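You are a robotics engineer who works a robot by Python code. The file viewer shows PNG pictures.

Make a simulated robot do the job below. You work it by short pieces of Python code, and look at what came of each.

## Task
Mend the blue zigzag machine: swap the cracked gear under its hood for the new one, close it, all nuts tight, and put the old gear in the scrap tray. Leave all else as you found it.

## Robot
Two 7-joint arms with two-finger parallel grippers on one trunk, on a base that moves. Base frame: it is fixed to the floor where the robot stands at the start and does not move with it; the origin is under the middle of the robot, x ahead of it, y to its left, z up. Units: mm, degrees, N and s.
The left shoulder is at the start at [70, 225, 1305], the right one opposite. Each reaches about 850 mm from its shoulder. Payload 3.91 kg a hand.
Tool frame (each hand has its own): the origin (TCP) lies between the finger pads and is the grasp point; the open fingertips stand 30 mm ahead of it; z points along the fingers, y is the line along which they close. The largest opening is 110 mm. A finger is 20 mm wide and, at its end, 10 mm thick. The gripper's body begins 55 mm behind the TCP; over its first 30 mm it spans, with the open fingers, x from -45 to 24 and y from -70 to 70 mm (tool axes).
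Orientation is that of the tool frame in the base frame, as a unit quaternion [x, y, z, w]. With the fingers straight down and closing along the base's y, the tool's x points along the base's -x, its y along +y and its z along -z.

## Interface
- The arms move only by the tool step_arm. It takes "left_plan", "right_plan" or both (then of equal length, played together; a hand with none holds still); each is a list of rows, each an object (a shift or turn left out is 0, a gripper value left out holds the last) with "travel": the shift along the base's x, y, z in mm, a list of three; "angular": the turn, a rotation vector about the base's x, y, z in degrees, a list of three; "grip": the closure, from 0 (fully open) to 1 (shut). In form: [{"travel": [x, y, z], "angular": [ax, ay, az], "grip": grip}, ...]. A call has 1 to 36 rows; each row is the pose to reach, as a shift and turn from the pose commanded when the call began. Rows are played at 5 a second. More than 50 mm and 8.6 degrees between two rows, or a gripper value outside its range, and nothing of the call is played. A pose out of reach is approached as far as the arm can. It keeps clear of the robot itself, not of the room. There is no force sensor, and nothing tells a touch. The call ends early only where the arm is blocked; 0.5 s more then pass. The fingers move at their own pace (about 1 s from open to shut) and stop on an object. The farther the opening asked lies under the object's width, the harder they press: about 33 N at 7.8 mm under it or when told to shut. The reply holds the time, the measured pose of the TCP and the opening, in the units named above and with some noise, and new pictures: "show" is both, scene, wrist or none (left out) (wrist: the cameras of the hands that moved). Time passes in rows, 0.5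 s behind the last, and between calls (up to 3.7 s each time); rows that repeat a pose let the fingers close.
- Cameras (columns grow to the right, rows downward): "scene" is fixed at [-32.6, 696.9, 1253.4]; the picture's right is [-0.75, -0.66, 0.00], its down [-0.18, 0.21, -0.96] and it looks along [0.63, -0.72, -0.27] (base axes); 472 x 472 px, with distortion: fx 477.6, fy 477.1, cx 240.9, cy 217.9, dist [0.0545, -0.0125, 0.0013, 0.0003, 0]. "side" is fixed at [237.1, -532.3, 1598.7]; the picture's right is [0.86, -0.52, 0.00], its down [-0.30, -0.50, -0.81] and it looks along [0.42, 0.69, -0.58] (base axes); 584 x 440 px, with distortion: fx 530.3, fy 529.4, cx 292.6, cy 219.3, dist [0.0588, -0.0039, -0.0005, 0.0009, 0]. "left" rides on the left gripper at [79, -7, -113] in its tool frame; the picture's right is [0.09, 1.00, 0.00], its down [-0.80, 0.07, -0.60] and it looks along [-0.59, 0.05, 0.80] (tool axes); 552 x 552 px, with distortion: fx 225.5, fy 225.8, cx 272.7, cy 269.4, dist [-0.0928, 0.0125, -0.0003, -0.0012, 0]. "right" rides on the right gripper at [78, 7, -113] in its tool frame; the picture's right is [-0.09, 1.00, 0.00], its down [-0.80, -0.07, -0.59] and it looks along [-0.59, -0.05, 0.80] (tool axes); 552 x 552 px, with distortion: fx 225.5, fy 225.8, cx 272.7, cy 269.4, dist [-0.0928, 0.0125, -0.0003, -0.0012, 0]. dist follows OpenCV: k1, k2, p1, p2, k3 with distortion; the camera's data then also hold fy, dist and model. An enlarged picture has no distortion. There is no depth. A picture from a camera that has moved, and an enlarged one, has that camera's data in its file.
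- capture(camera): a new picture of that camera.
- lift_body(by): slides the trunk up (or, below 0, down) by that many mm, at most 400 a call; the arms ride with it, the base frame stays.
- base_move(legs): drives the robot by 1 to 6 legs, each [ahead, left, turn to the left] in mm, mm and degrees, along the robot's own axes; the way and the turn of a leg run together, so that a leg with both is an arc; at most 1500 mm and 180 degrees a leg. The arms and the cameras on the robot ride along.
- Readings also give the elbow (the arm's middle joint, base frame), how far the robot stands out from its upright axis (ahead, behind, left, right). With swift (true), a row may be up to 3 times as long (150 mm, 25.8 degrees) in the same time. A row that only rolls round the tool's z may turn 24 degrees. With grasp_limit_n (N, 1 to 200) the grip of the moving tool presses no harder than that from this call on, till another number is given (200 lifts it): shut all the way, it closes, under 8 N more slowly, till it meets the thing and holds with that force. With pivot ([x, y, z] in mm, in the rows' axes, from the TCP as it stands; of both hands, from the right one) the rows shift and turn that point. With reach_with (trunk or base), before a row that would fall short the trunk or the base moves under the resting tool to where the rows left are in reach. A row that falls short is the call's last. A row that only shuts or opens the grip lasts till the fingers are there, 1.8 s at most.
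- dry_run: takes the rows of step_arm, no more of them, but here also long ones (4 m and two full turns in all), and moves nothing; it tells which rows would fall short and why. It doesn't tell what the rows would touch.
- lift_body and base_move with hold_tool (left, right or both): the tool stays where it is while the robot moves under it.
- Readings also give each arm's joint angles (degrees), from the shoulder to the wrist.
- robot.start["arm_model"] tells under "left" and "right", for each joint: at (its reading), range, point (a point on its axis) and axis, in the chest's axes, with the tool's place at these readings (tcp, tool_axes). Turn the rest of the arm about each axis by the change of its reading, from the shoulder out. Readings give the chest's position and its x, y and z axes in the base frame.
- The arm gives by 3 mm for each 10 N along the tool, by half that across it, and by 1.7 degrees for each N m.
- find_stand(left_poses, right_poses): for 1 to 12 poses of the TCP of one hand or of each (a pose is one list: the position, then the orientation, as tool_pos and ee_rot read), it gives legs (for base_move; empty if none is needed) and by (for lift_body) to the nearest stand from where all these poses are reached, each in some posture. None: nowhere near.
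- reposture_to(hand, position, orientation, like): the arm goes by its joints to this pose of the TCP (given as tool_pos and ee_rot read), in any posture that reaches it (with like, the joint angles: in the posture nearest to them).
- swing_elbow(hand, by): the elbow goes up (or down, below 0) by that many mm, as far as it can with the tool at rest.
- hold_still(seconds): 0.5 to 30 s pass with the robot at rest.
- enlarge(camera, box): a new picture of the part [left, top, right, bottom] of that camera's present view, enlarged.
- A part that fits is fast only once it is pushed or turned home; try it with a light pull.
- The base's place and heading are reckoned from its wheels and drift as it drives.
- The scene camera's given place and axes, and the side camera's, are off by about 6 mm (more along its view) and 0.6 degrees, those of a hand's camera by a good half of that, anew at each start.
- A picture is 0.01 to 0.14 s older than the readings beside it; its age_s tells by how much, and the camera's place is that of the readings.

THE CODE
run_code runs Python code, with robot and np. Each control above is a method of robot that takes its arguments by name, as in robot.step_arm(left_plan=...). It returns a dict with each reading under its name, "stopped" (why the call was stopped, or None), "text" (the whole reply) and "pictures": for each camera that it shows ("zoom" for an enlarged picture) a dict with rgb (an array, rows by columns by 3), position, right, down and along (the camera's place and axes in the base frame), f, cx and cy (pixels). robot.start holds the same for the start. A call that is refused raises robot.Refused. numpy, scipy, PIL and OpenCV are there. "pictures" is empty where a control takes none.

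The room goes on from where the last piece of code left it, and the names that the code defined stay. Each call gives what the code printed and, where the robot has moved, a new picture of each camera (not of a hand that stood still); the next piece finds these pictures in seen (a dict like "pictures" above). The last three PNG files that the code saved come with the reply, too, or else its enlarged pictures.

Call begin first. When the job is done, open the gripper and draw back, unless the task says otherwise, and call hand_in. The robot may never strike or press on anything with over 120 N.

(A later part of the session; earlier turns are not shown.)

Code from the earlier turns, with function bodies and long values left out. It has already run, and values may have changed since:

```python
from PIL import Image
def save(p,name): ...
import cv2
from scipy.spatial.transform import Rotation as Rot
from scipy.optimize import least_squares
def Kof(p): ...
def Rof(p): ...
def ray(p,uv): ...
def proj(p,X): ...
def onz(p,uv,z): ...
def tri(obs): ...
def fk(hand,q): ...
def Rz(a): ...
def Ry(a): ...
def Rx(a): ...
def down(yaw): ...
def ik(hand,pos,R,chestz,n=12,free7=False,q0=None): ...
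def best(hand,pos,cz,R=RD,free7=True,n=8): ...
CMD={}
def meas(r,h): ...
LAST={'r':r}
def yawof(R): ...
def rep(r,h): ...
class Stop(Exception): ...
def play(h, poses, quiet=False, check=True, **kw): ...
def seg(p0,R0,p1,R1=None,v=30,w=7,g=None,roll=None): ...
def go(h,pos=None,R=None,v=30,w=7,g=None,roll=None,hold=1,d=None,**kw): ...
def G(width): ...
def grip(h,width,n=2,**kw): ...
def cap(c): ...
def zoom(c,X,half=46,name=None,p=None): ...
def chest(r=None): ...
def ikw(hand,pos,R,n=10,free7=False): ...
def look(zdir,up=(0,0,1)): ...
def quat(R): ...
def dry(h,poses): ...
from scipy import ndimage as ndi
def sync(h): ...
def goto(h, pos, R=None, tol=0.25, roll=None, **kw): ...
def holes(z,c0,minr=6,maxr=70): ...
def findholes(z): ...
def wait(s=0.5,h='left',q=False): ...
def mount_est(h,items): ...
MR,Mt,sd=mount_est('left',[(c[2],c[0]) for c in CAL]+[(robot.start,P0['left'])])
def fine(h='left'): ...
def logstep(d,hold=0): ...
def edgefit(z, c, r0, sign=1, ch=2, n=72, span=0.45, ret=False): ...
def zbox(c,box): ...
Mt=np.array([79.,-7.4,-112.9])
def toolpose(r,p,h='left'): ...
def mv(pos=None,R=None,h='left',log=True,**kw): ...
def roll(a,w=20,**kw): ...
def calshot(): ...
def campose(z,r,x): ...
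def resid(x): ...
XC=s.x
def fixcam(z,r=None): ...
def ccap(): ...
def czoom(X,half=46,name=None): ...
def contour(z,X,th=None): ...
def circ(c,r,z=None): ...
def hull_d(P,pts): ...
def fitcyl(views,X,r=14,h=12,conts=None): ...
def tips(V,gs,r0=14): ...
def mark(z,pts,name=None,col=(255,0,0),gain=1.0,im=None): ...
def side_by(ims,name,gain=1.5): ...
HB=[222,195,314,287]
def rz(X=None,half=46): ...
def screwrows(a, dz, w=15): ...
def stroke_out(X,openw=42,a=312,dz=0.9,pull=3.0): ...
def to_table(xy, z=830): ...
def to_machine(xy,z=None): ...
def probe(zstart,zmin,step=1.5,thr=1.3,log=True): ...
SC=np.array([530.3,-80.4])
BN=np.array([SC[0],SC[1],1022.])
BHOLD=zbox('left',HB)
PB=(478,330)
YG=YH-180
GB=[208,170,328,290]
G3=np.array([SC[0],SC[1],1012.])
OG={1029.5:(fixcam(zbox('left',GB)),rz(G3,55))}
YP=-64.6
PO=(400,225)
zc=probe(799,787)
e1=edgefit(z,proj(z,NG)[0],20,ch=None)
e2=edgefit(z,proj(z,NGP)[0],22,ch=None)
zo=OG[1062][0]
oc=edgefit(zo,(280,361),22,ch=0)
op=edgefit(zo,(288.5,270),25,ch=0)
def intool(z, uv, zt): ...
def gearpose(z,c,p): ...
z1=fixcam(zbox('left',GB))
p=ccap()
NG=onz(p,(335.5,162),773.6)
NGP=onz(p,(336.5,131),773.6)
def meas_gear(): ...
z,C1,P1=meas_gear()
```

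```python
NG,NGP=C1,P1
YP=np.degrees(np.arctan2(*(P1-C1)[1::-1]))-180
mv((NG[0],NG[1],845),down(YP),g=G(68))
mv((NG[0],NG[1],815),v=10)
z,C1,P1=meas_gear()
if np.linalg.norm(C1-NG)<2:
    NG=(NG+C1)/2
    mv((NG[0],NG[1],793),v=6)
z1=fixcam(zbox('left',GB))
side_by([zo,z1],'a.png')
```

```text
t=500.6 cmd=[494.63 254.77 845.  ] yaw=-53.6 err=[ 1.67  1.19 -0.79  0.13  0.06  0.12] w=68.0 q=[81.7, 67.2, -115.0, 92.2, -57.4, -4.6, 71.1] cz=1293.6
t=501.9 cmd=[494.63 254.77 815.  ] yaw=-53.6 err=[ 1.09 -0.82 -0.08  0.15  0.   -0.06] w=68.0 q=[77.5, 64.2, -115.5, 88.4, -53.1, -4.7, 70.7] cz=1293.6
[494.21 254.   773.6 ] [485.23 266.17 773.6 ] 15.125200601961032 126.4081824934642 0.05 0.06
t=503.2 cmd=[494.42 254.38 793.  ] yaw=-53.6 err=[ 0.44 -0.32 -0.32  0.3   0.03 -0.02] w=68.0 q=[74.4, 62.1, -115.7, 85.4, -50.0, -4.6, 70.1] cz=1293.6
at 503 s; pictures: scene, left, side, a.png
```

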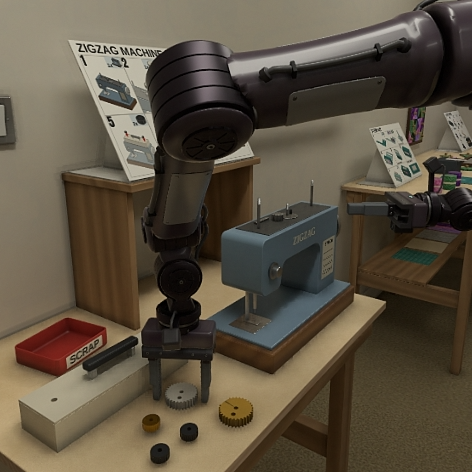

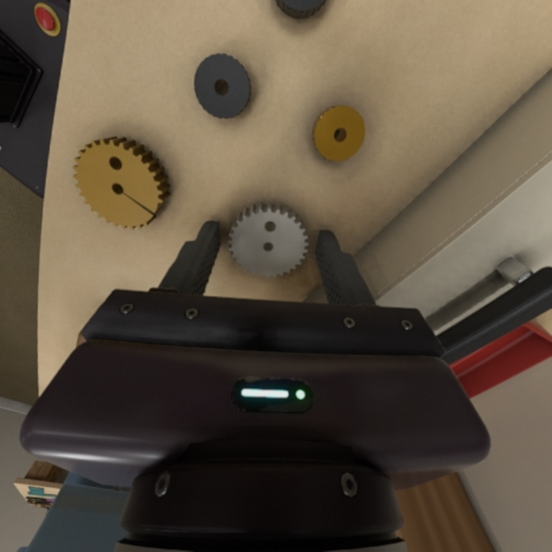

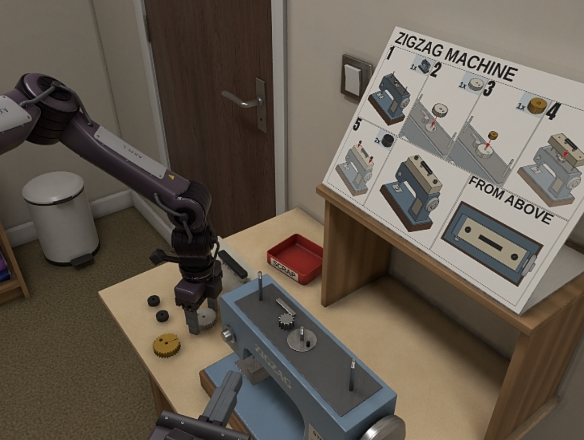

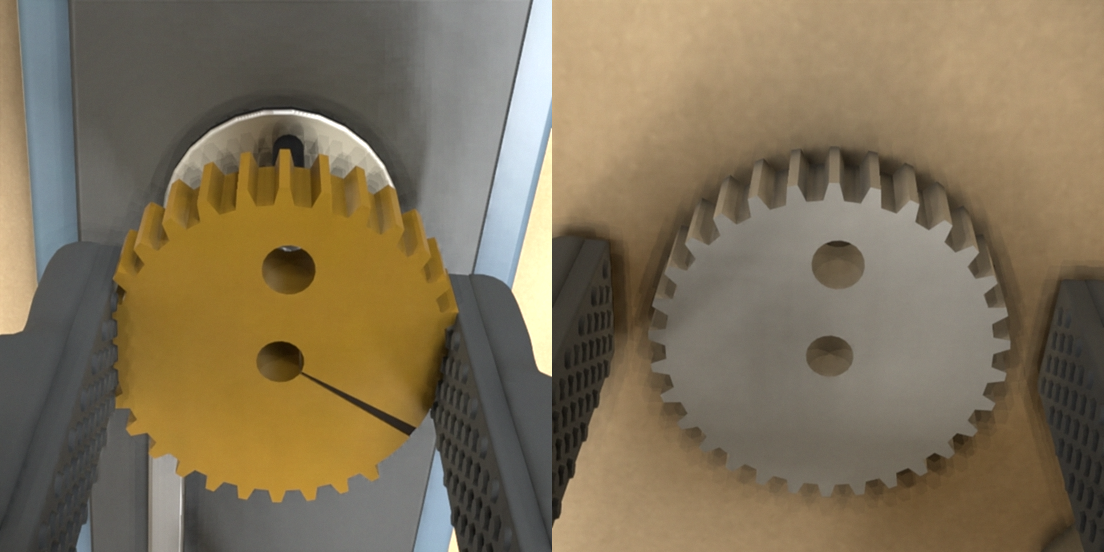

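```python
mv(g=1.0,hold=3); mv(d=(0,0,15),v=5)
def newseat():
    z=fixcam(zbox('left',GB)); nc=edgefit(z,(279,356),22,ch=None); npn=edgefit(z,(287,265),25,ch=None)
    print(nc,npn); print(gearpose(z,nc[0],npn[0]),intool(z,nc[0],18.9),intool(z,npn[0],18.9)); return z,nc,npn
z,nc,npn=newseat()
if LAST['r']['left_width']>44:
    to_machine(SC,1110); roll(YG-YP); mv((SC[0],SC[1],1075),v=10); mv((SC[0],SC[1],1062),v=4)
    z2,nc,npn=newseat(); rr=rz(G3,55)
    side_by([zo,z2],'a.png'); side_by([OG[1062][1],rr],'b.png')
```

```text
t=504.8 cmd=[494.42 254.38 793.  ] yaw=-53.6 err=[ 0.34  0.03 -0.01 -0.02  0.16  0.14] w=47.7 q=[74.4, 62.1, -115.6, 85.1, -50.2, -4.2, 69.9] cz=1293.6
t=505.9 cmd=[494.42 254.38 808.  ] yaw=-53.6 err=[ 0.36  0.   -0.91  0.06  0.28  0.02] w=47.7 q=[76.0, 63.7, -114.9, 87.4, -52.5, -4.6, 70.2] cz=1293.6
(array([279.76, 354.55]), array([20.41, 23.61]), np.float64(0.0603386549008913)) (array([288.55, 263.11]), array([24.34, 26.48]), np.float64(0.08303697122355735))
(array([ 0.52, -0.28, 17.54]), np.float64(0.03576436461971848)) [-0.3  -0.22 18.9 ] [14.86 -0.22 18.9 ]
t=513.9 cmd=[ 530.3  -80.4 1110. ] yaw=-53.6 err=[ 1.16 -1.97  1.03 -0.03  0.08  0.09] w=47.7 q=[120.7, 16.6, -117.8, 88.7, -72.4, 29.5, 116.2] cz=1291.1
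t=516.6 cmd=[ 530.3  -80.4 1110. ] yaw=95.8 err=[-0.14  0.04 -0.66  0.07  0.34 -0.36] w=47.7 q=[128.4, 12.5, -129.3, 91.3, -59.7, 36.7, -88.8] cz=1291.6
t=517.9 cmd=[ 530.3  -80.4 1075. ] yaw=95.8 err=[ 0.31 -0.38 -0.84  0.03  0.24 -0.08] w=47.7 q=[124.4, 12.5, -130.1, 91.7, -57.6, 32.7, -87.6] cz=1291.6
t=519.2 cmd=[ 530.3  -80.4 1062. ] yaw=95.8 err=[ 0.35 -0.4  -0.2   0.11  0.19 -0.13] w=47.7 q=[121.9, 13.2, -128.8, 91.3, -58.6, 30.4, -88.2] cz=1291.2
(array([279.76, 354.65]), array([20.29, 23.57]), np.float64(0.0443898648396891)) (array([288.51, 263.19]), array([24.26, 26.48]), np.float64(0.053242755520763185))
(array([ 0.52, -0.28, 17.51]), np.float64(0.012184348800384439)) [-0.32 -0.22 18.9 ] [14.84 -0.22 18.9 ]
at 519 s; pictures: scene, right, left, side, a.png, b.png
```

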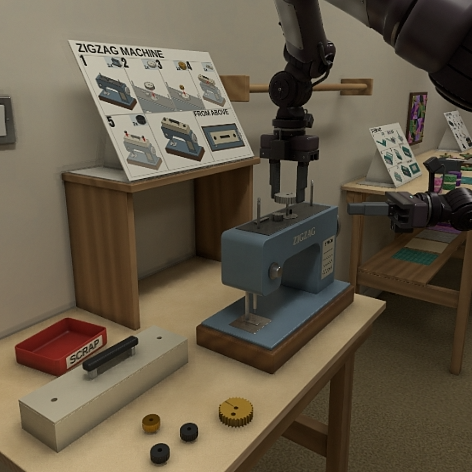

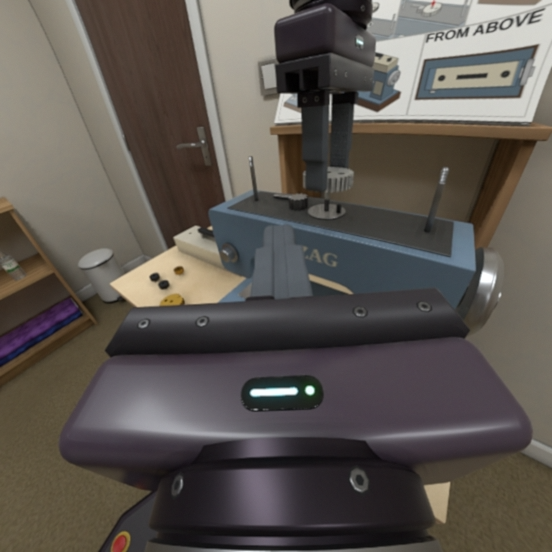

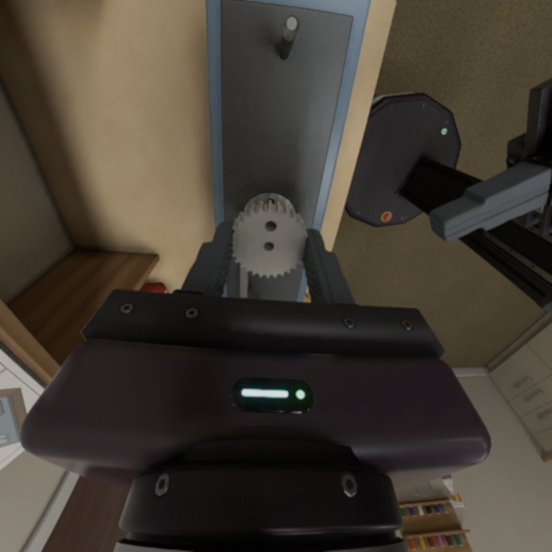

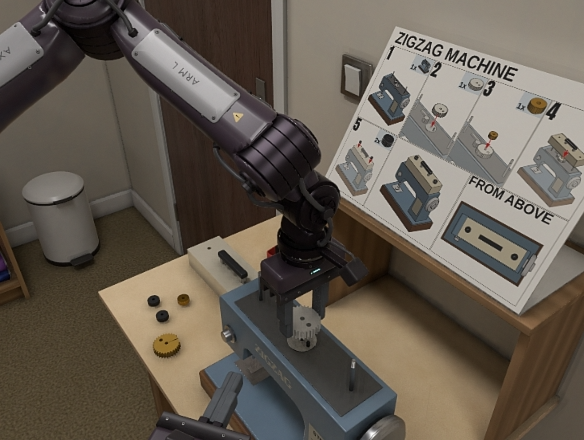

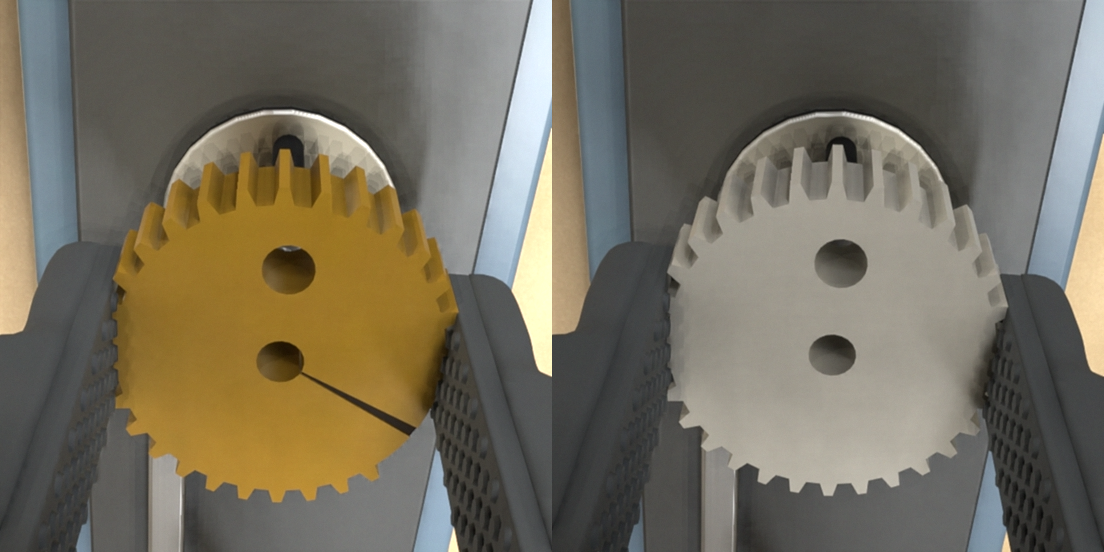

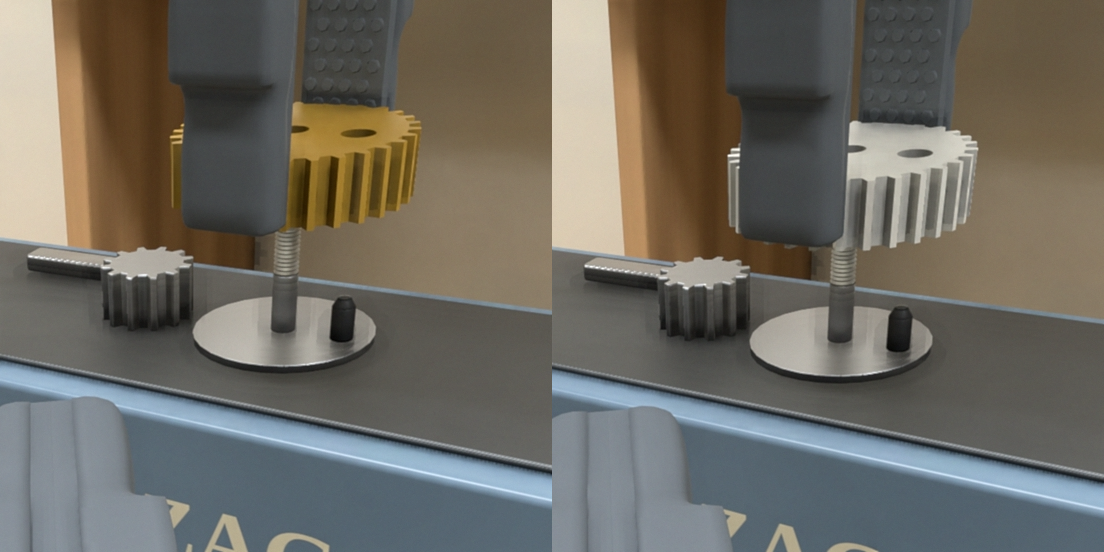

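```python
zc=probe(1059,1044,step=1.5,thr=1.5); print('contact',zc)
side_by([fixcam(zbox('left',GB)),rz(G3,55)],'a.png')
```

```text
t=519.9 cmd=[ 530.3  -80.4 1059. ] yaw=95.8 err=[-0.26 -0.96  0.07  0.15  0.16 -0.15] w=47.7 q=[121.6, 13.0, -129.0, 91.2, -58.4, 30.1, -88.2] cz=1291.2
t=520.4 cmd=[ 530.3  -80.4 1057.5] yaw=95.8 err=[-0.38  0.14  0.05  0.04  0.16 -0.11] w=47.7 q=[121.5, 13.1, -128.9, 91.4, -58.4, 29.9, -88.1] cz=1291.2
t=520.9 cmd=[ 530.3  -80.4 1056. ] yaw=95.8 err=[-0.15 -0.86  0.26  0.04  0.25 -0.14] w=47.7 q=[121.3, 13.0, -129.0, 91.3, -58.3, 29.8, -88.1] cz=1291.2
t=521.4 cmd=[ 530.3  -80.4 1054.5] yaw=95.8 err=[ 1.24 -1.17 -0.19  0.18  0.28 -0.18] w=47.7 q=[121.0, 13.0, -129.1, 91.1, -58.1, 29.7, -88.1] cz=1291.2
t=522.2 cmd=[ 530.3  -80.4 1053. ] yaw=95.8 err=[-0.21 -0.37 -0.56  0.08  0.25 -0.13] w=47.7 q=[120.9, 13.0, -129.1, 91.2, -58.0, 29.4, -88.0] cz=1291.2
t=522.6 cmd=[ 530.3  -80.4 1051.5] yaw=95.8 err=[ 0.08 -0.59 -0.13  0.11  0.29 -0.17] w=47.7 q=[120.8, 12.9, -129.2, 91.1, -58.0, 29.4, -88.1] cz=1291.2
t=523.1 cmd=[ 530.3  -80.4 1050. ] yaw=95.8 err=[-0.81 -0.27 -0.19  0.14  0.09 -0.13] w=47.7 q=[120.6, 13.0, -129.2, 91.3, -57.9, 29.1, -87.9] cz=1291.2
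t=523.6 cmd=[ 530.3  -80.4 1048.5] yaw=95.8 err=[-0.82 -0.09  0.99  0.08  0.28 -0.08] w=47.7 q=[120.4, 12.9, -129.2, 91.2, -57.8, 29.1, -88.0] cz=1291.2
t=524.1 cmd=[ 530.3  -80.4 1047. ] yaw=95.8 err=[-0.39 -0.04 -0.34  0.12  0.25 -0.16] w=47.7 q=[120.3, 13.0, -129.3, 91.3, -57.7, 28.8, -88.0] cz=1291.2
t=524.8 cmd=[ 530.3  -80.4 1045.5] yaw=95.8 err=[-0.08 -0.55  0.59  0.11  0.14 -0.1 ] w=47.7 q=[120.0, 12.9, -129.3, 91.1, -57.6, 28.7, -87.9] cz=1291.2
t=525.3 cmd=[ 530.3  -80.4 1044. ] yaw=95.8 err=[ 0.21  0.17 -0.36  0.03  0.16 -0.1 ] w=47.7 q=[119.8, 12.8, -129.4, 90.9, -57.5, 28.6, -87.9] cz=1291.2
contact None
at 525 s; pictures: scene, left, side, a.png
```

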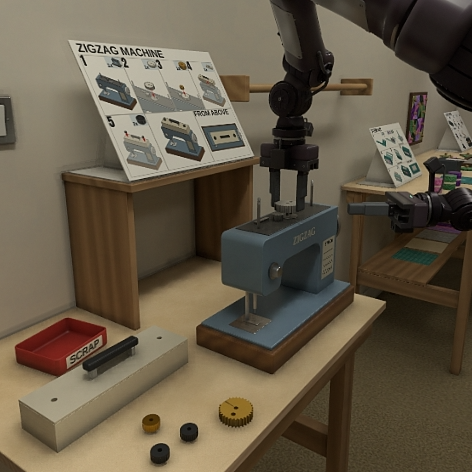

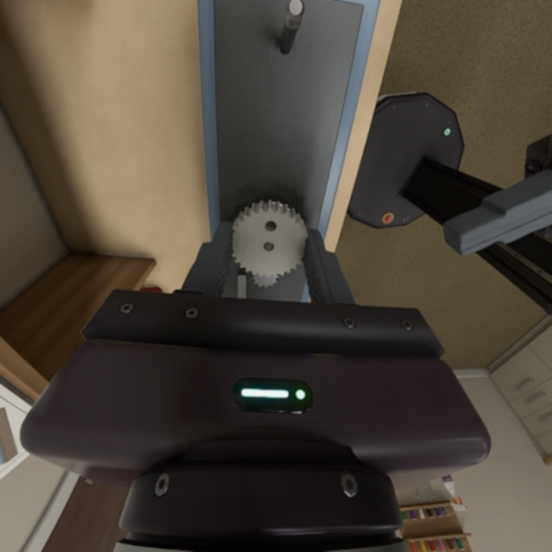

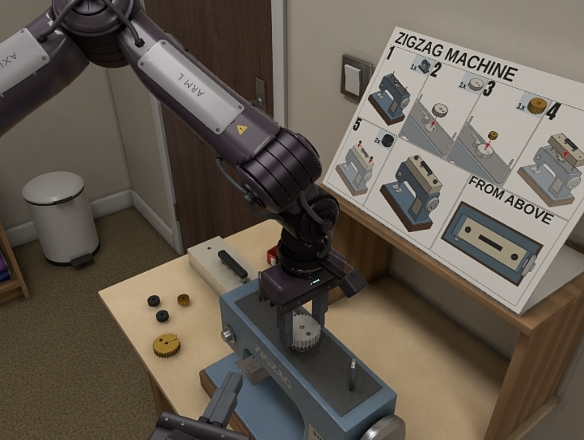

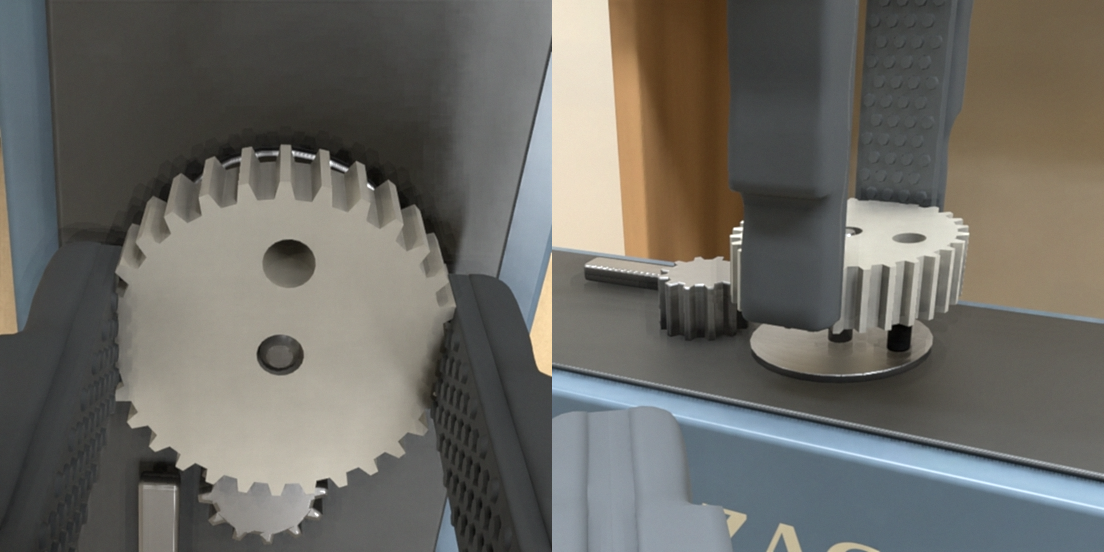

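```python
zc=probe(1042.5,1027,step=1.5,thr=1.7); print('contact',zc)
side_by([OG[1029.5][0],fixcam(zbox('left',GB))],'a.png'); side_by([OG[1029.5][1],rz(G3,55)],'b.png')
```

```text
t=526.0 cmd=[ 530.3  -80.4 1042.5] yaw=95.8 err=[-0.01 -0.54  1.03  0.07  0.22 -0.1 ] w=47.7 q=[119.7, 12.9, -129.5, 91.1, -57.4, 28.4, -87.9] cz=1291.2
t=526.7 cmd=[ 530.3  -80.4 1041. ] yaw=95.8 err=[-0.32 -0.75  0.02  0.05  0.24 -0.17] w=47.7 q=[119.5, 12.8, -129.5, 90.9, -57.3, 28.3, -87.9] cz=1291.2
t=527.1 cmd=[ 530.3  -80.4 1039.5] yaw=95.8 err=[ 0.37 -0.19 -0.28  0.13  0.28 -0.08] w=47.7 q=[119.3, 12.8, -129.6, 91.0, -57.2, 28.1, -87.9] cz=1291.2
t=527.6 cmd=[ 530.3  -80.4 1038. ] yaw=95.8 err=[-0.74  0.34 -0.27  0.08  0.22 -0.27] w=47.7 q=[119.2, 12.9, -129.6, 91.1, -57.0, 27.8, -87.9] cz=1291.2
t=528.1 cmd=[ 530.3  -80.4 1036.5] yaw=95.8 err=[-0.88  0.88  0.9   0.1   0.24 -0.08] w=47.7 q=[119.0, 12.8, -129.7, 90.9, -57.0, 27.9, -87.9] cz=1291.2
t=528.6 cmd=[ 530.3  -80.4 1035. ] yaw=95.8 err=[ 0.66  0.06  0.77  0.12  0.25 -0.09] w=47.7 q=[118.9, 12.8, -129.7, 90.8, -57.0, 27.8, -88.0] cz=1291.2
t=529.3 cmd=[ 530.3  -80.4 1033.5] yaw=95.8 err=[-1.16 -0.78 -0.47  0.13  0.3  -0.13] w=47.7 q=[118.6, 12.7, -129.8, 90.8, -56.8, 27.5, -87.9] cz=1291.2
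t=529.7 cmd=[ 530.3  -80.4 1032. ] yaw=95.8 err=[ 0.78 -0.2   0.95  0.1   0.24 -0.17] w=47.7 q=[118.5, 12.7, -129.8, 90.7, -56.8, 27.5, -87.9] cz=1291.2
t=530.2 cmd=[ 530.3  -80.4 1030.5] yaw=95.8 err=[-0.57 -0.35  1.03  0.01  0.2  -0.12] w=47.7 q=[117.3, 13.2, -128.4, 90.3, -58.2, 26.4, -88.7] cz=1290.6
t=530.7 cmd=[ 530.3  -80.4 1029. ] yaw=95.8 err=[-0.58 -0.23  2.46 -0.08  0.11 -0.12] w=47.7 q=[117.3, 13.3, -128.4, 90.4, -58.1, 26.3, -88.7] cz=1290.6
contact 1031.4601381938453
at 531 s; pictures: scene, left, side, a.png, b.png
```

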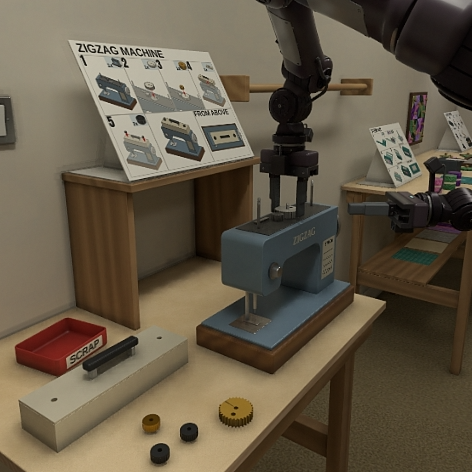

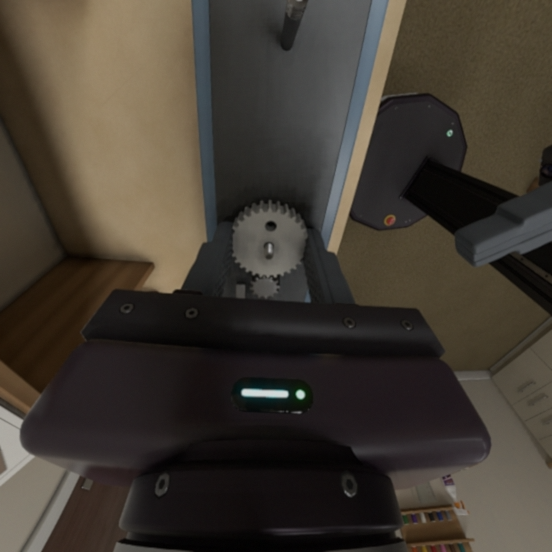

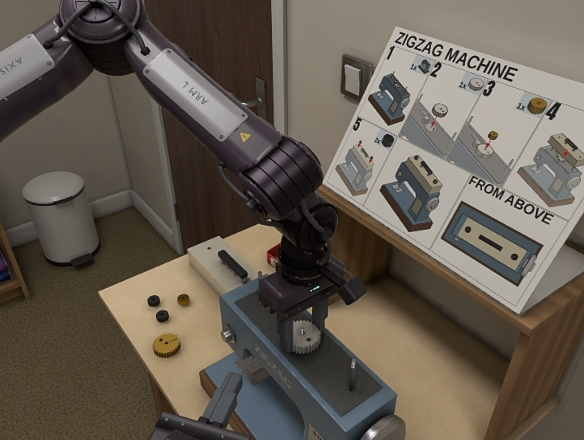

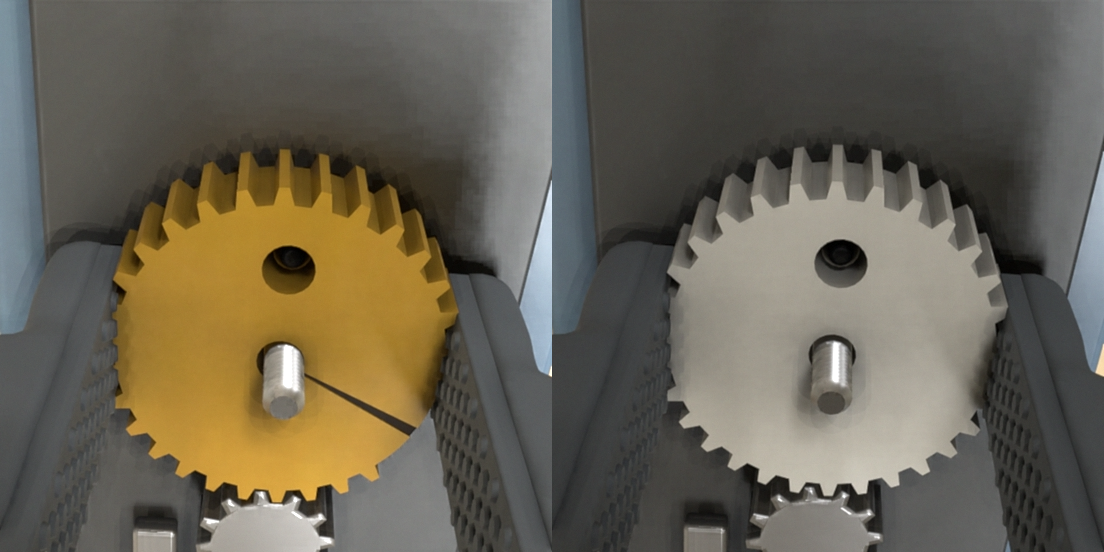

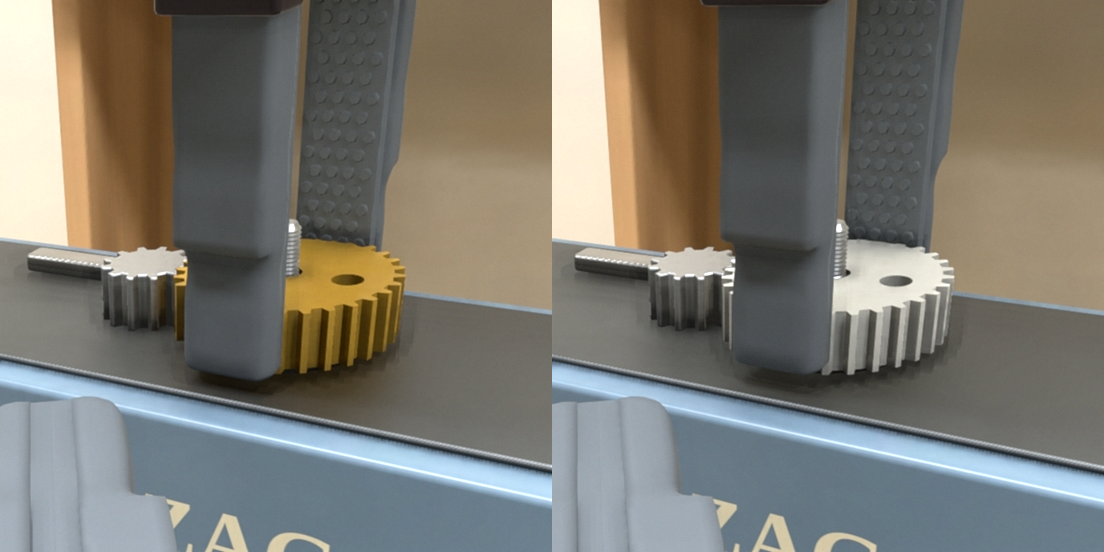

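```python
mv((SC[0],SC[1],1030.5),log=False); mv(g=G(70),hold=3); mv((SC[0],SC[1],1060),v=8); a=fixcam(zbox('left',GB)); b=rz(G3,55)
mv((SC[0],SC[1],1110),g=G(42),v=15,log=False); roll(-15-YG)
to_table(PB,825)
def findnut(xy,brass=False,name=None):
    X=np.array([xy[0],xy[1],775.6]); z=czoom(X,46)
    im=z['rgb'].astype(float); uv=proj(z,X)[0]
    if brass: m=ndi.gaussian_filter(im[:,:,2]/(im[:,:,0]+1),1)<0.42
    else: m=ndi.gaussian_filter(im[:,:,0]-im[:,:,2],1.2)<14
    lab,n=ndi.label(ndi.binary_opening(ndi.binary_fill_holes(m),iterations=4)); k=lab[int(uv[1]),int(uv[0])]
    if k==0: save(z,'miss.png'); raise Stop('nut not there')
    c=max(cv2.findContours((lab==k).astype(np.uint8),cv2.RETR_EXTERNAL,cv2.CHAIN_APPROX_NONE)[0],key=len)[::4,0,:].astype(float)
    f=lambda x: hull_d(proj(z,np.vstack([circ((x[0],x[1],775.6),x[2]),circ((x[0],x[1],763.6),x[2])])),c)
    s=least_squares(f,[xy[0],xy[1],13.3],loss='soft_l1'); print('nut',s.x,np.median(np.abs(s.fun)))
    return s.x[:2],mark(z,circ((s.x[0],s.x[1],775.6),s.x[2])[::4],gain=1.4)
xy,im=findnut(PB,True)
side_by([a,b],'a.png',1.3); Image.fromarray(im).save('b.png')
```

```text
t=532.8 cmd=[ 530.3  -80.4 1030.5] yaw=95.8 err=[-0.15  0.34  0.65  0.05  0.12 -0.04] w=69.9 q=[117.3, 13.4, -128.4, 90.5, -58.2, 26.3, -88.7] cz=1290.5
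t=534.2 cmd=[ 530.3  -80.4 1060. ] yaw=95.8 err=[ 0.19 -0.99 -0.31  0.01  0.24 -0.11] w=69.9 q=[120.4, 13.8, -127.1, 90.9, -60.5, 29.1, -89.2] cz=1290.5
t=538.9 cmd=[ 530.3  -80.4 1110. ] yaw=-15.0 err=[ 0.05 -0.48  0.1   0.13  0.27 -0.39] w=42.0 q=[120.0, 16.7, -117.1, 88.3, -73.3, 29.1, 153.8] cz=1290.4
t=547.6 cmd=[478. 330. 825.] yaw=-15.0 err=[ 1.44 -2.42 -0.61  0.08  0.22  0.  ] w=42.0 q=[85.5, 72.7, -124.7, 88.1, -51.0, -0.2, 101.0] cz=1289.1
nut [477.23 329.17  12.68] 1.00936753199508
at 548 s; pictures: scene, right, left, side, a.png, b.png
```

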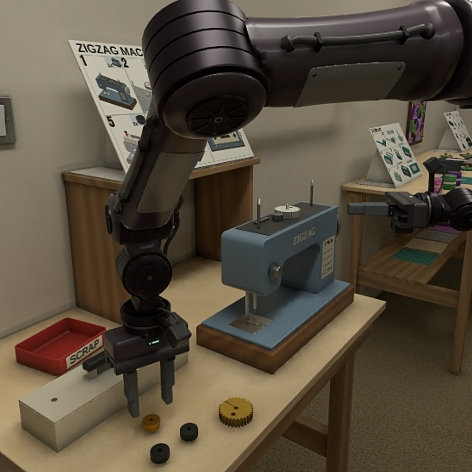

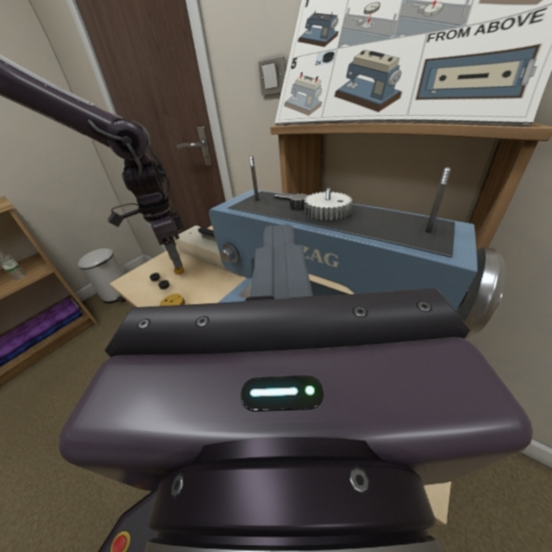

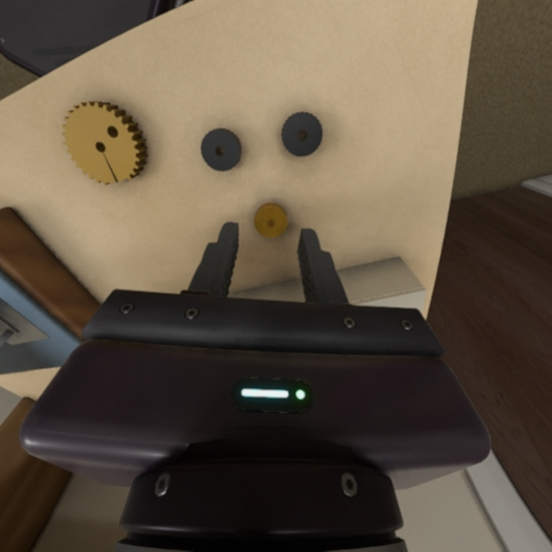

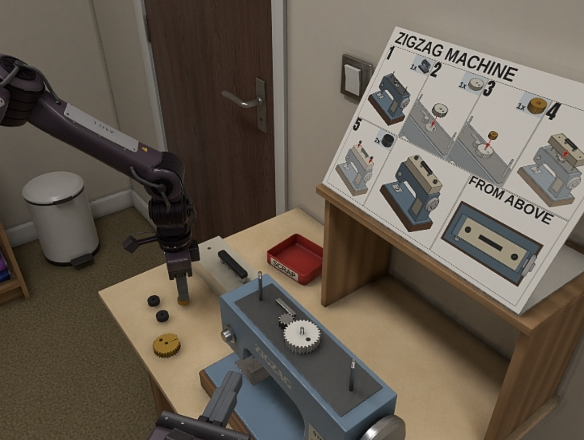

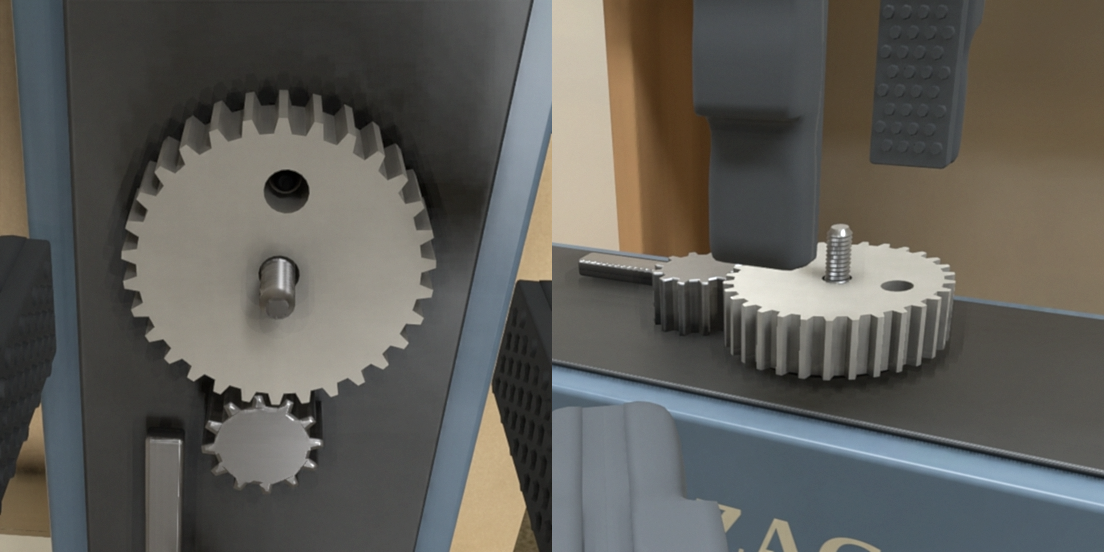

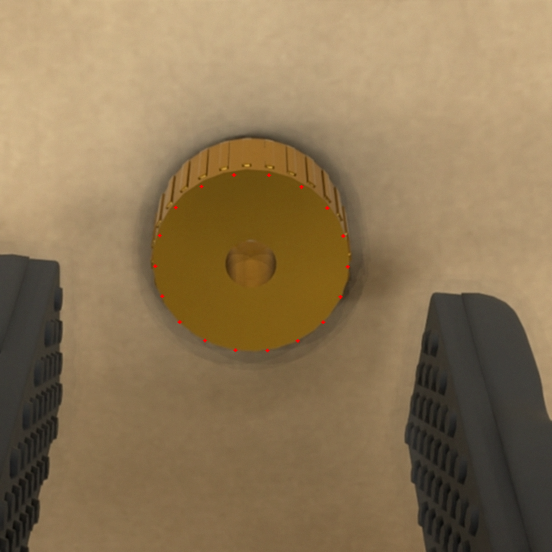

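```python
mv((477.8,329.8,793.6),v=8)
z=zbox('left',HB); xy,im=findnut(xy,True)
eb=edgefit(BHOLD,(281,310),27,ch=0); print('held before',eb,intool(BHOLD,eb[0],18.5))
side_by([BHOLD,z],'a.png')
```

```text
t=548.8 cmd=[477.8 329.8 793.6] yaw=-15.0 err=[ 0.67 -1.2   0.62  0.14  0.24 -0.06] w=42.0 q=[80.3, 69.2, -125.0, 83.9, -45.9, 0.7, 101.4] cz=1289.1
nut [477.57 329.36  12.9 ] 0.9724771884506482
held before (array([281.14, 309.61]), array([25.55, 29.62]), np.float64(0.044015312124916994)) [ 0.04 -0.2  18.5 ]
at 549 s; pictures: scene, right, left, side, a.png
```

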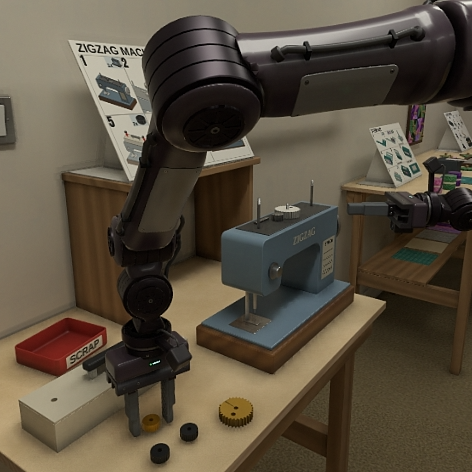

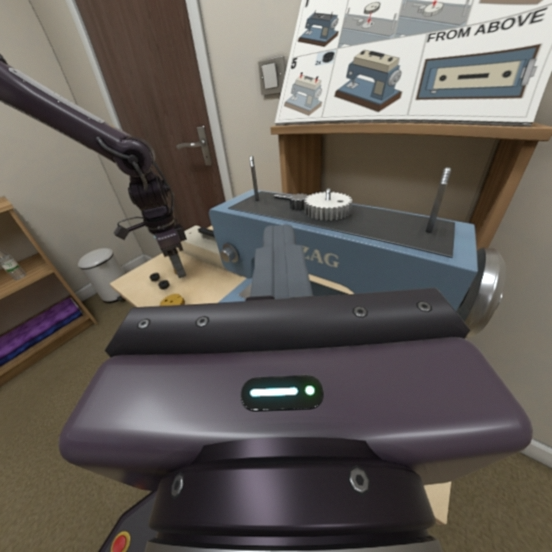

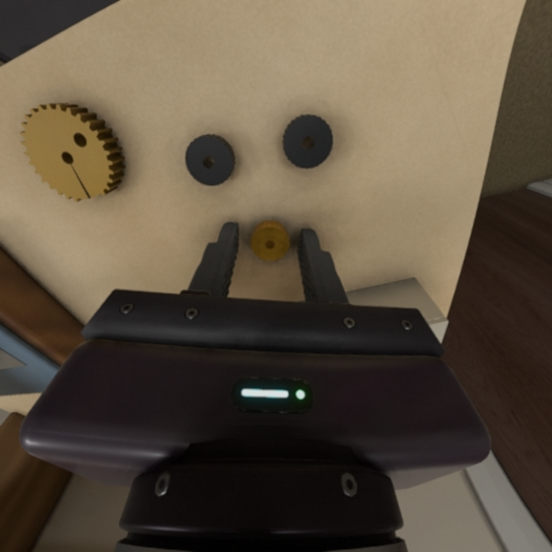

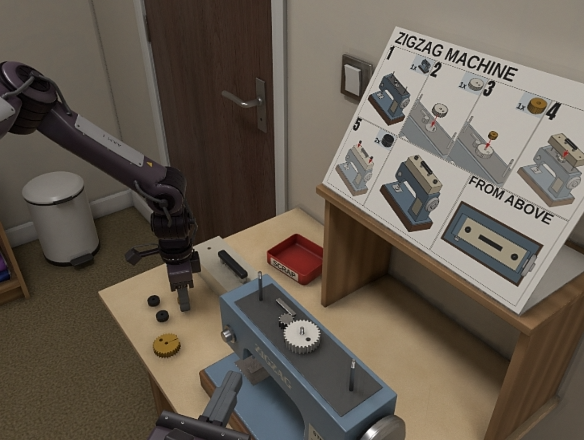

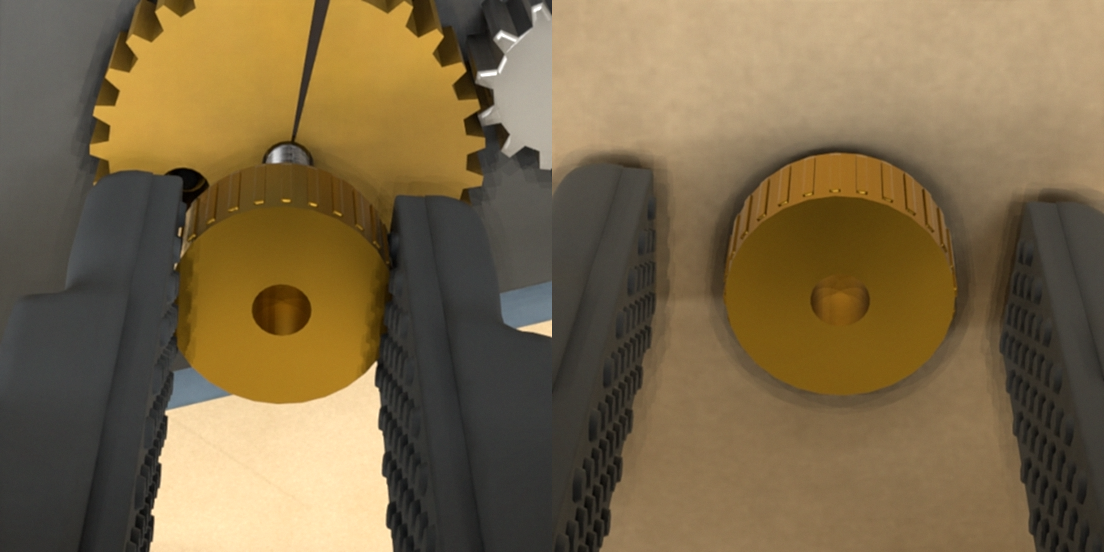

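```python
def nut_in_tool(brass):
    z=zbox('left',HB)
    if brass: e=edgefit(z,(283,305),27,ch=0)
    else: e=edgefit(z,(283,305),108,ch=None,span=0.12)
    return z,e
def centre_nut(brass,zt=18.5,n=4):
    for i in range(n):
        z,e=nut_in_tool(brass); c=intool(z,e[0],zt); d=c[:2]-[0,-0.2]; print('  off',d,e)
        if np.linalg.norm(d)<0.4: break
        if np.linalg.norm(d)>5: raise Stop('nut far off')
        mv(d=CMD['left'][1]@np.r_[d*0.8,0],log=False)
mv(d=(0,0,-0.4),log=False)
centre_nut(True)
mv(g=1.0,hold=3); mv(d=(0,0,20),v=6)
z,e=nut_in_tool(True); print(e,intool(z,e[0],18.5))
to_machine(SC,1100); mv((SC[0],SC[1],1071.2),v=8)
z2,e=nut_in_tool(True); print(e,intool(z2,e[0],18.5))
side_by([BHOLD,z2,rz(BN)],'a.png',1.3)
```

```text
off [1.52 0.51] (array([286.69, 298.76]), array([26.06, 29.78]), np.float64(0.16807518744482164))
  off [-0.06 -0.69] (array([275.07, 309.92]), array([25.57, 29.61]), np.float64(0.14308034889520782))
  off [-0.   -0.65] (array([275.46, 309.52]), array([25.58, 29.63]), np.float64(0.11485577375748163))
  off [-0.36  0.24] (array([282.99, 312.82]), array([25.5, 29.6]), np.float64(0.12661030842926924))
t=553.9 cmd=[476.83 329.57 793.2 ] yaw=-15.0 err=[ 0.65 -0.14  0.33  0.26 -0.01  0.04] w=23.2 q=[80.2, 69.6, -124.9, 84.3, -45.7, 0.2, 101.3] cz=1289.1
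t=555.3 cmd=[476.83 329.57 813.2 ] yaw=-15.0 err=[-0.32  0.1   0.91  0.22 -0.06 -0.06] w=23.2 q=[82.8, 72.2, -123.8, 87.1, -49.3, -0.7, 100.7] cz=1289.1
(array([280.57, 309.03]), array([25.57, 29.7 ]), np.float64(0.06812223831323638)) [ 0.11 -0.28 18.5 ]
t=563.7 cmd=[ 530.3  -80.4 1100. ] yaw=-15.0 err=[ 1.46 -0.47  1.94  0.39 -0.05 -0.  ] w=23.2 q=[119.4, 16.6, -118.0, 88.8, -72.1, 28.1, 154.8] cz=1292.8
t=564.9 cmd=[ 530.3  -80.4 1071.2] yaw=-15.0 err=[ 1.03 -0.27  0.02  0.31 -0.01  0.11] w=23.2 q=[117.0, 16.4, -119.7, 89.4, -69.1, 25.7, 156.2] cz=1290.6
(array([280.6 , 309.14]), array([25.55, 29.52]), np.float64(0.043409574188699396)) [ 0.1  -0.27 18.5 ]
at 565 s; pictures: scene, right, left, side, a.png
```

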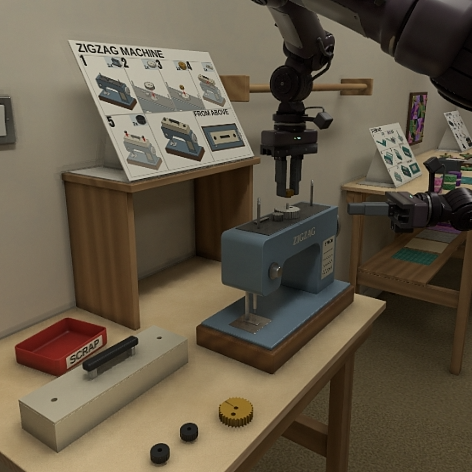

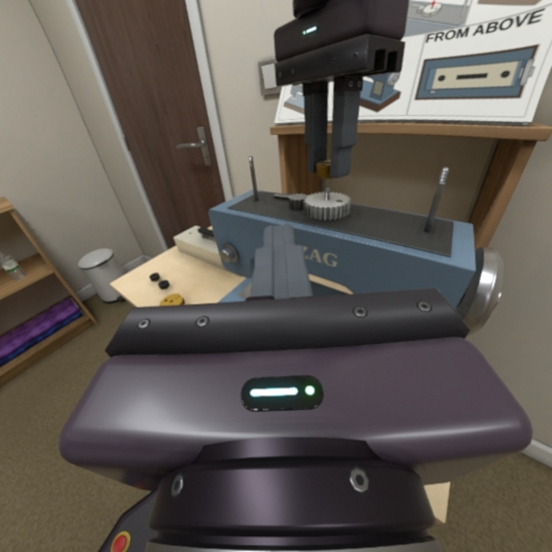

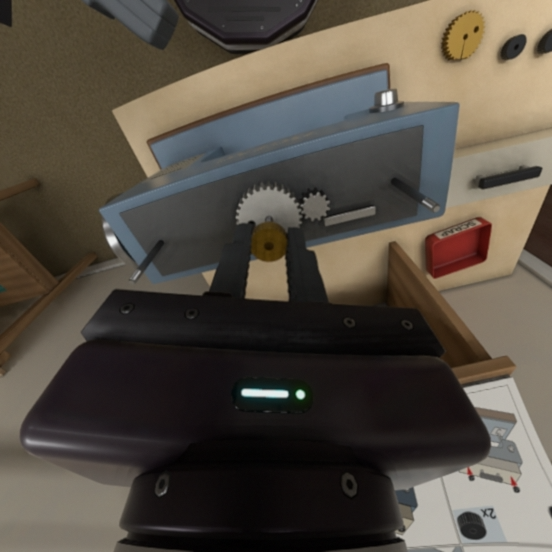

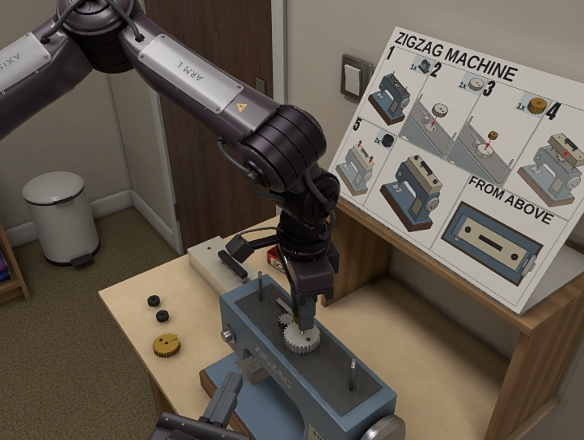

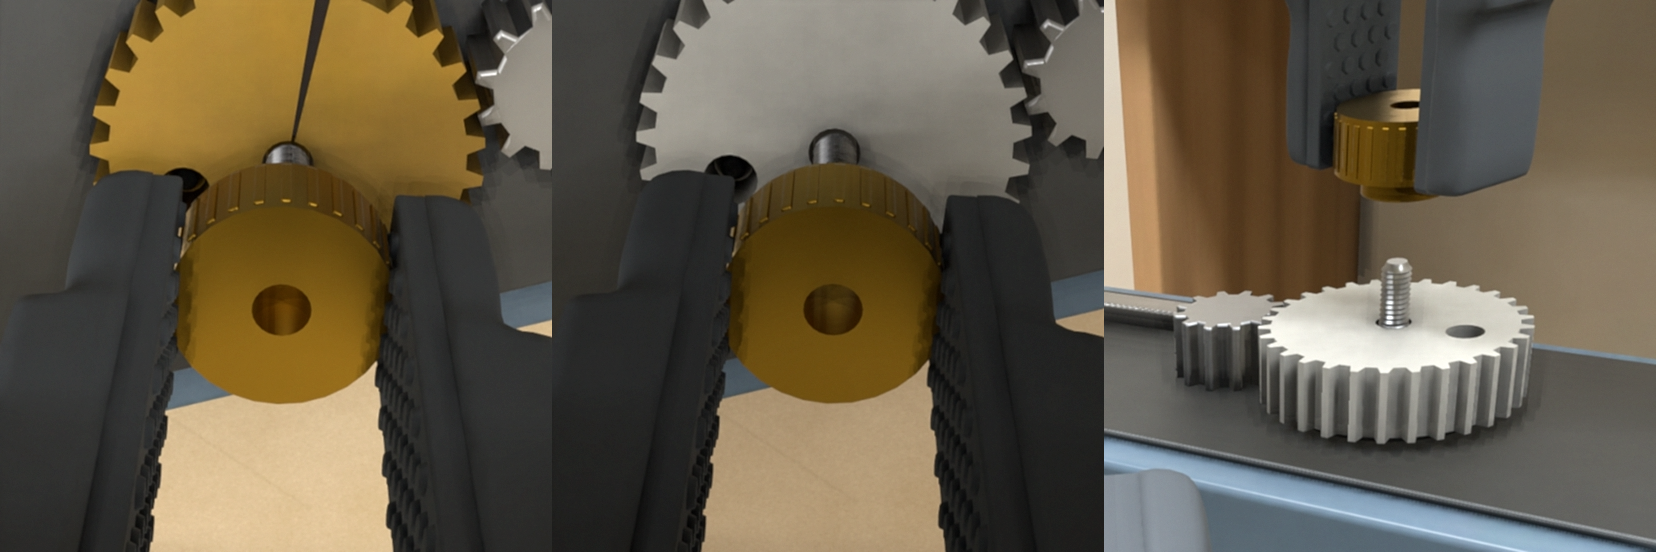

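```python
print(intool(z2,(282.3,152),60.5),intool(BHOLD,(288,165),59.1))
mv((SC[0]-0.5,SC[1]+0.1,1062),v=4)
a=rz(BN)
zc=probe(1060,1044,step=1.5,thr=1.5); print('contact',zc)
side_by([a,rz(BN),zbox('left',HB)],'a.png',1.3)
```

```text
[ 0.12 -0.45 60.5 ] [-1.1   0.46 59.1 ]
t=566.0 cmd=[ 529.8  -80.3 1062. ] yaw=-15.0 err=[ 0.91  0.56 -0.3   0.42  0.01 -0.  ] w=23.2 q=[115.9, 16.4, -119.9, 89.4, -68.5, 24.7, 156.3] cz=1290.6
t=566.7 cmd=[ 529.8  -80.3 1060. ] yaw=-15.0 err=[ 0.66 -0.47 -0.69  0.37 -0.   -0.06] w=23.2 q=[115.6, 16.4, -119.9, 89.5, -68.3, 24.4, 156.5] cz=1290.6
t=567.2 cmd=[ 529.8  -80.3 1058.5] yaw=-15.0 err=[ 1.15 -0.54 -0.01  0.49  0.01 -0.03] w=23.2 q=[115.5, 16.3, -119.9, 89.4, -68.3, 24.3, 156.4] cz=1290.6
t=567.9 cmd=[ 529.8  -80.3 1057. ] yaw=-15.0 err=[-0.41 -0.96  0.68  0.36 -0.03 -0.03] w=23.2 q=[115.3, 16.4, -119.9, 89.5, -68.2, 24.1, 156.6] cz=1290.6
t=568.5 cmd=[ 529.8  -80.3 1055.5] yaw=-15.0 err=[ 0.24  1.33  0.39  0.3  -0.04 -0.09] w=23.2 q=[115.1, 16.4, -120.0, 89.4, -68.1, 23.9, 156.5] cz=1290.6
t=569.0 cmd=[ 529.8  -80.3 1054. ] yaw=-15.0 err=[ 0.69  0.04  0.12  0.36 -0.02  0.06] w=23.2 q=[114.9, 16.3, -120.0, 89.3, -68.0, 23.8, 156.5] cz=1290.6
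t=569.7 cmd=[ 529.8  -80.3 1052.5] yaw=-15.0 err=[ 0.41  0.09  0.26  0.4  -0.   -0.01] w=23.2 q=[114.7, 16.2, -120.1, 89.2, -67.9, 23.7, 156.5] cz=1290.6
t=570.9 cmd=[ 529.8  -80.3 1051. ] yaw=-15.0 err=[ 1.14  0.27 -0.4   0.47 -0.07  0.08] w=23.2 q=[114.5, 16.0, -120.1, 89.0, -67.9, 23.6, 156.6] cz=1290.4
t=571.4 cmd=[ 529.8  -80.3 1049.5] yaw=-15.0 err=[ 1.12  0.29  1.12  0.44 -0.1   0.08] w=23.2 q=[114.4, 16.2, -120.1, 89.2, -67.9, 23.5, 156.6] cz=1290.5
t=571.9 cmd=[ 529.8  -80.3 1048. ] yaw=-15.0 err=[1.07 0.39 2.32 0.47 0.04 0.03] w=23.2 q=[114.4, 16.1, -120.1, 89.2, -67.9, 23.4, 156.6] cz=1290.5
contact 1050.3170285486294
at 572 s; pictures: scene, right, left, side, a.png
```

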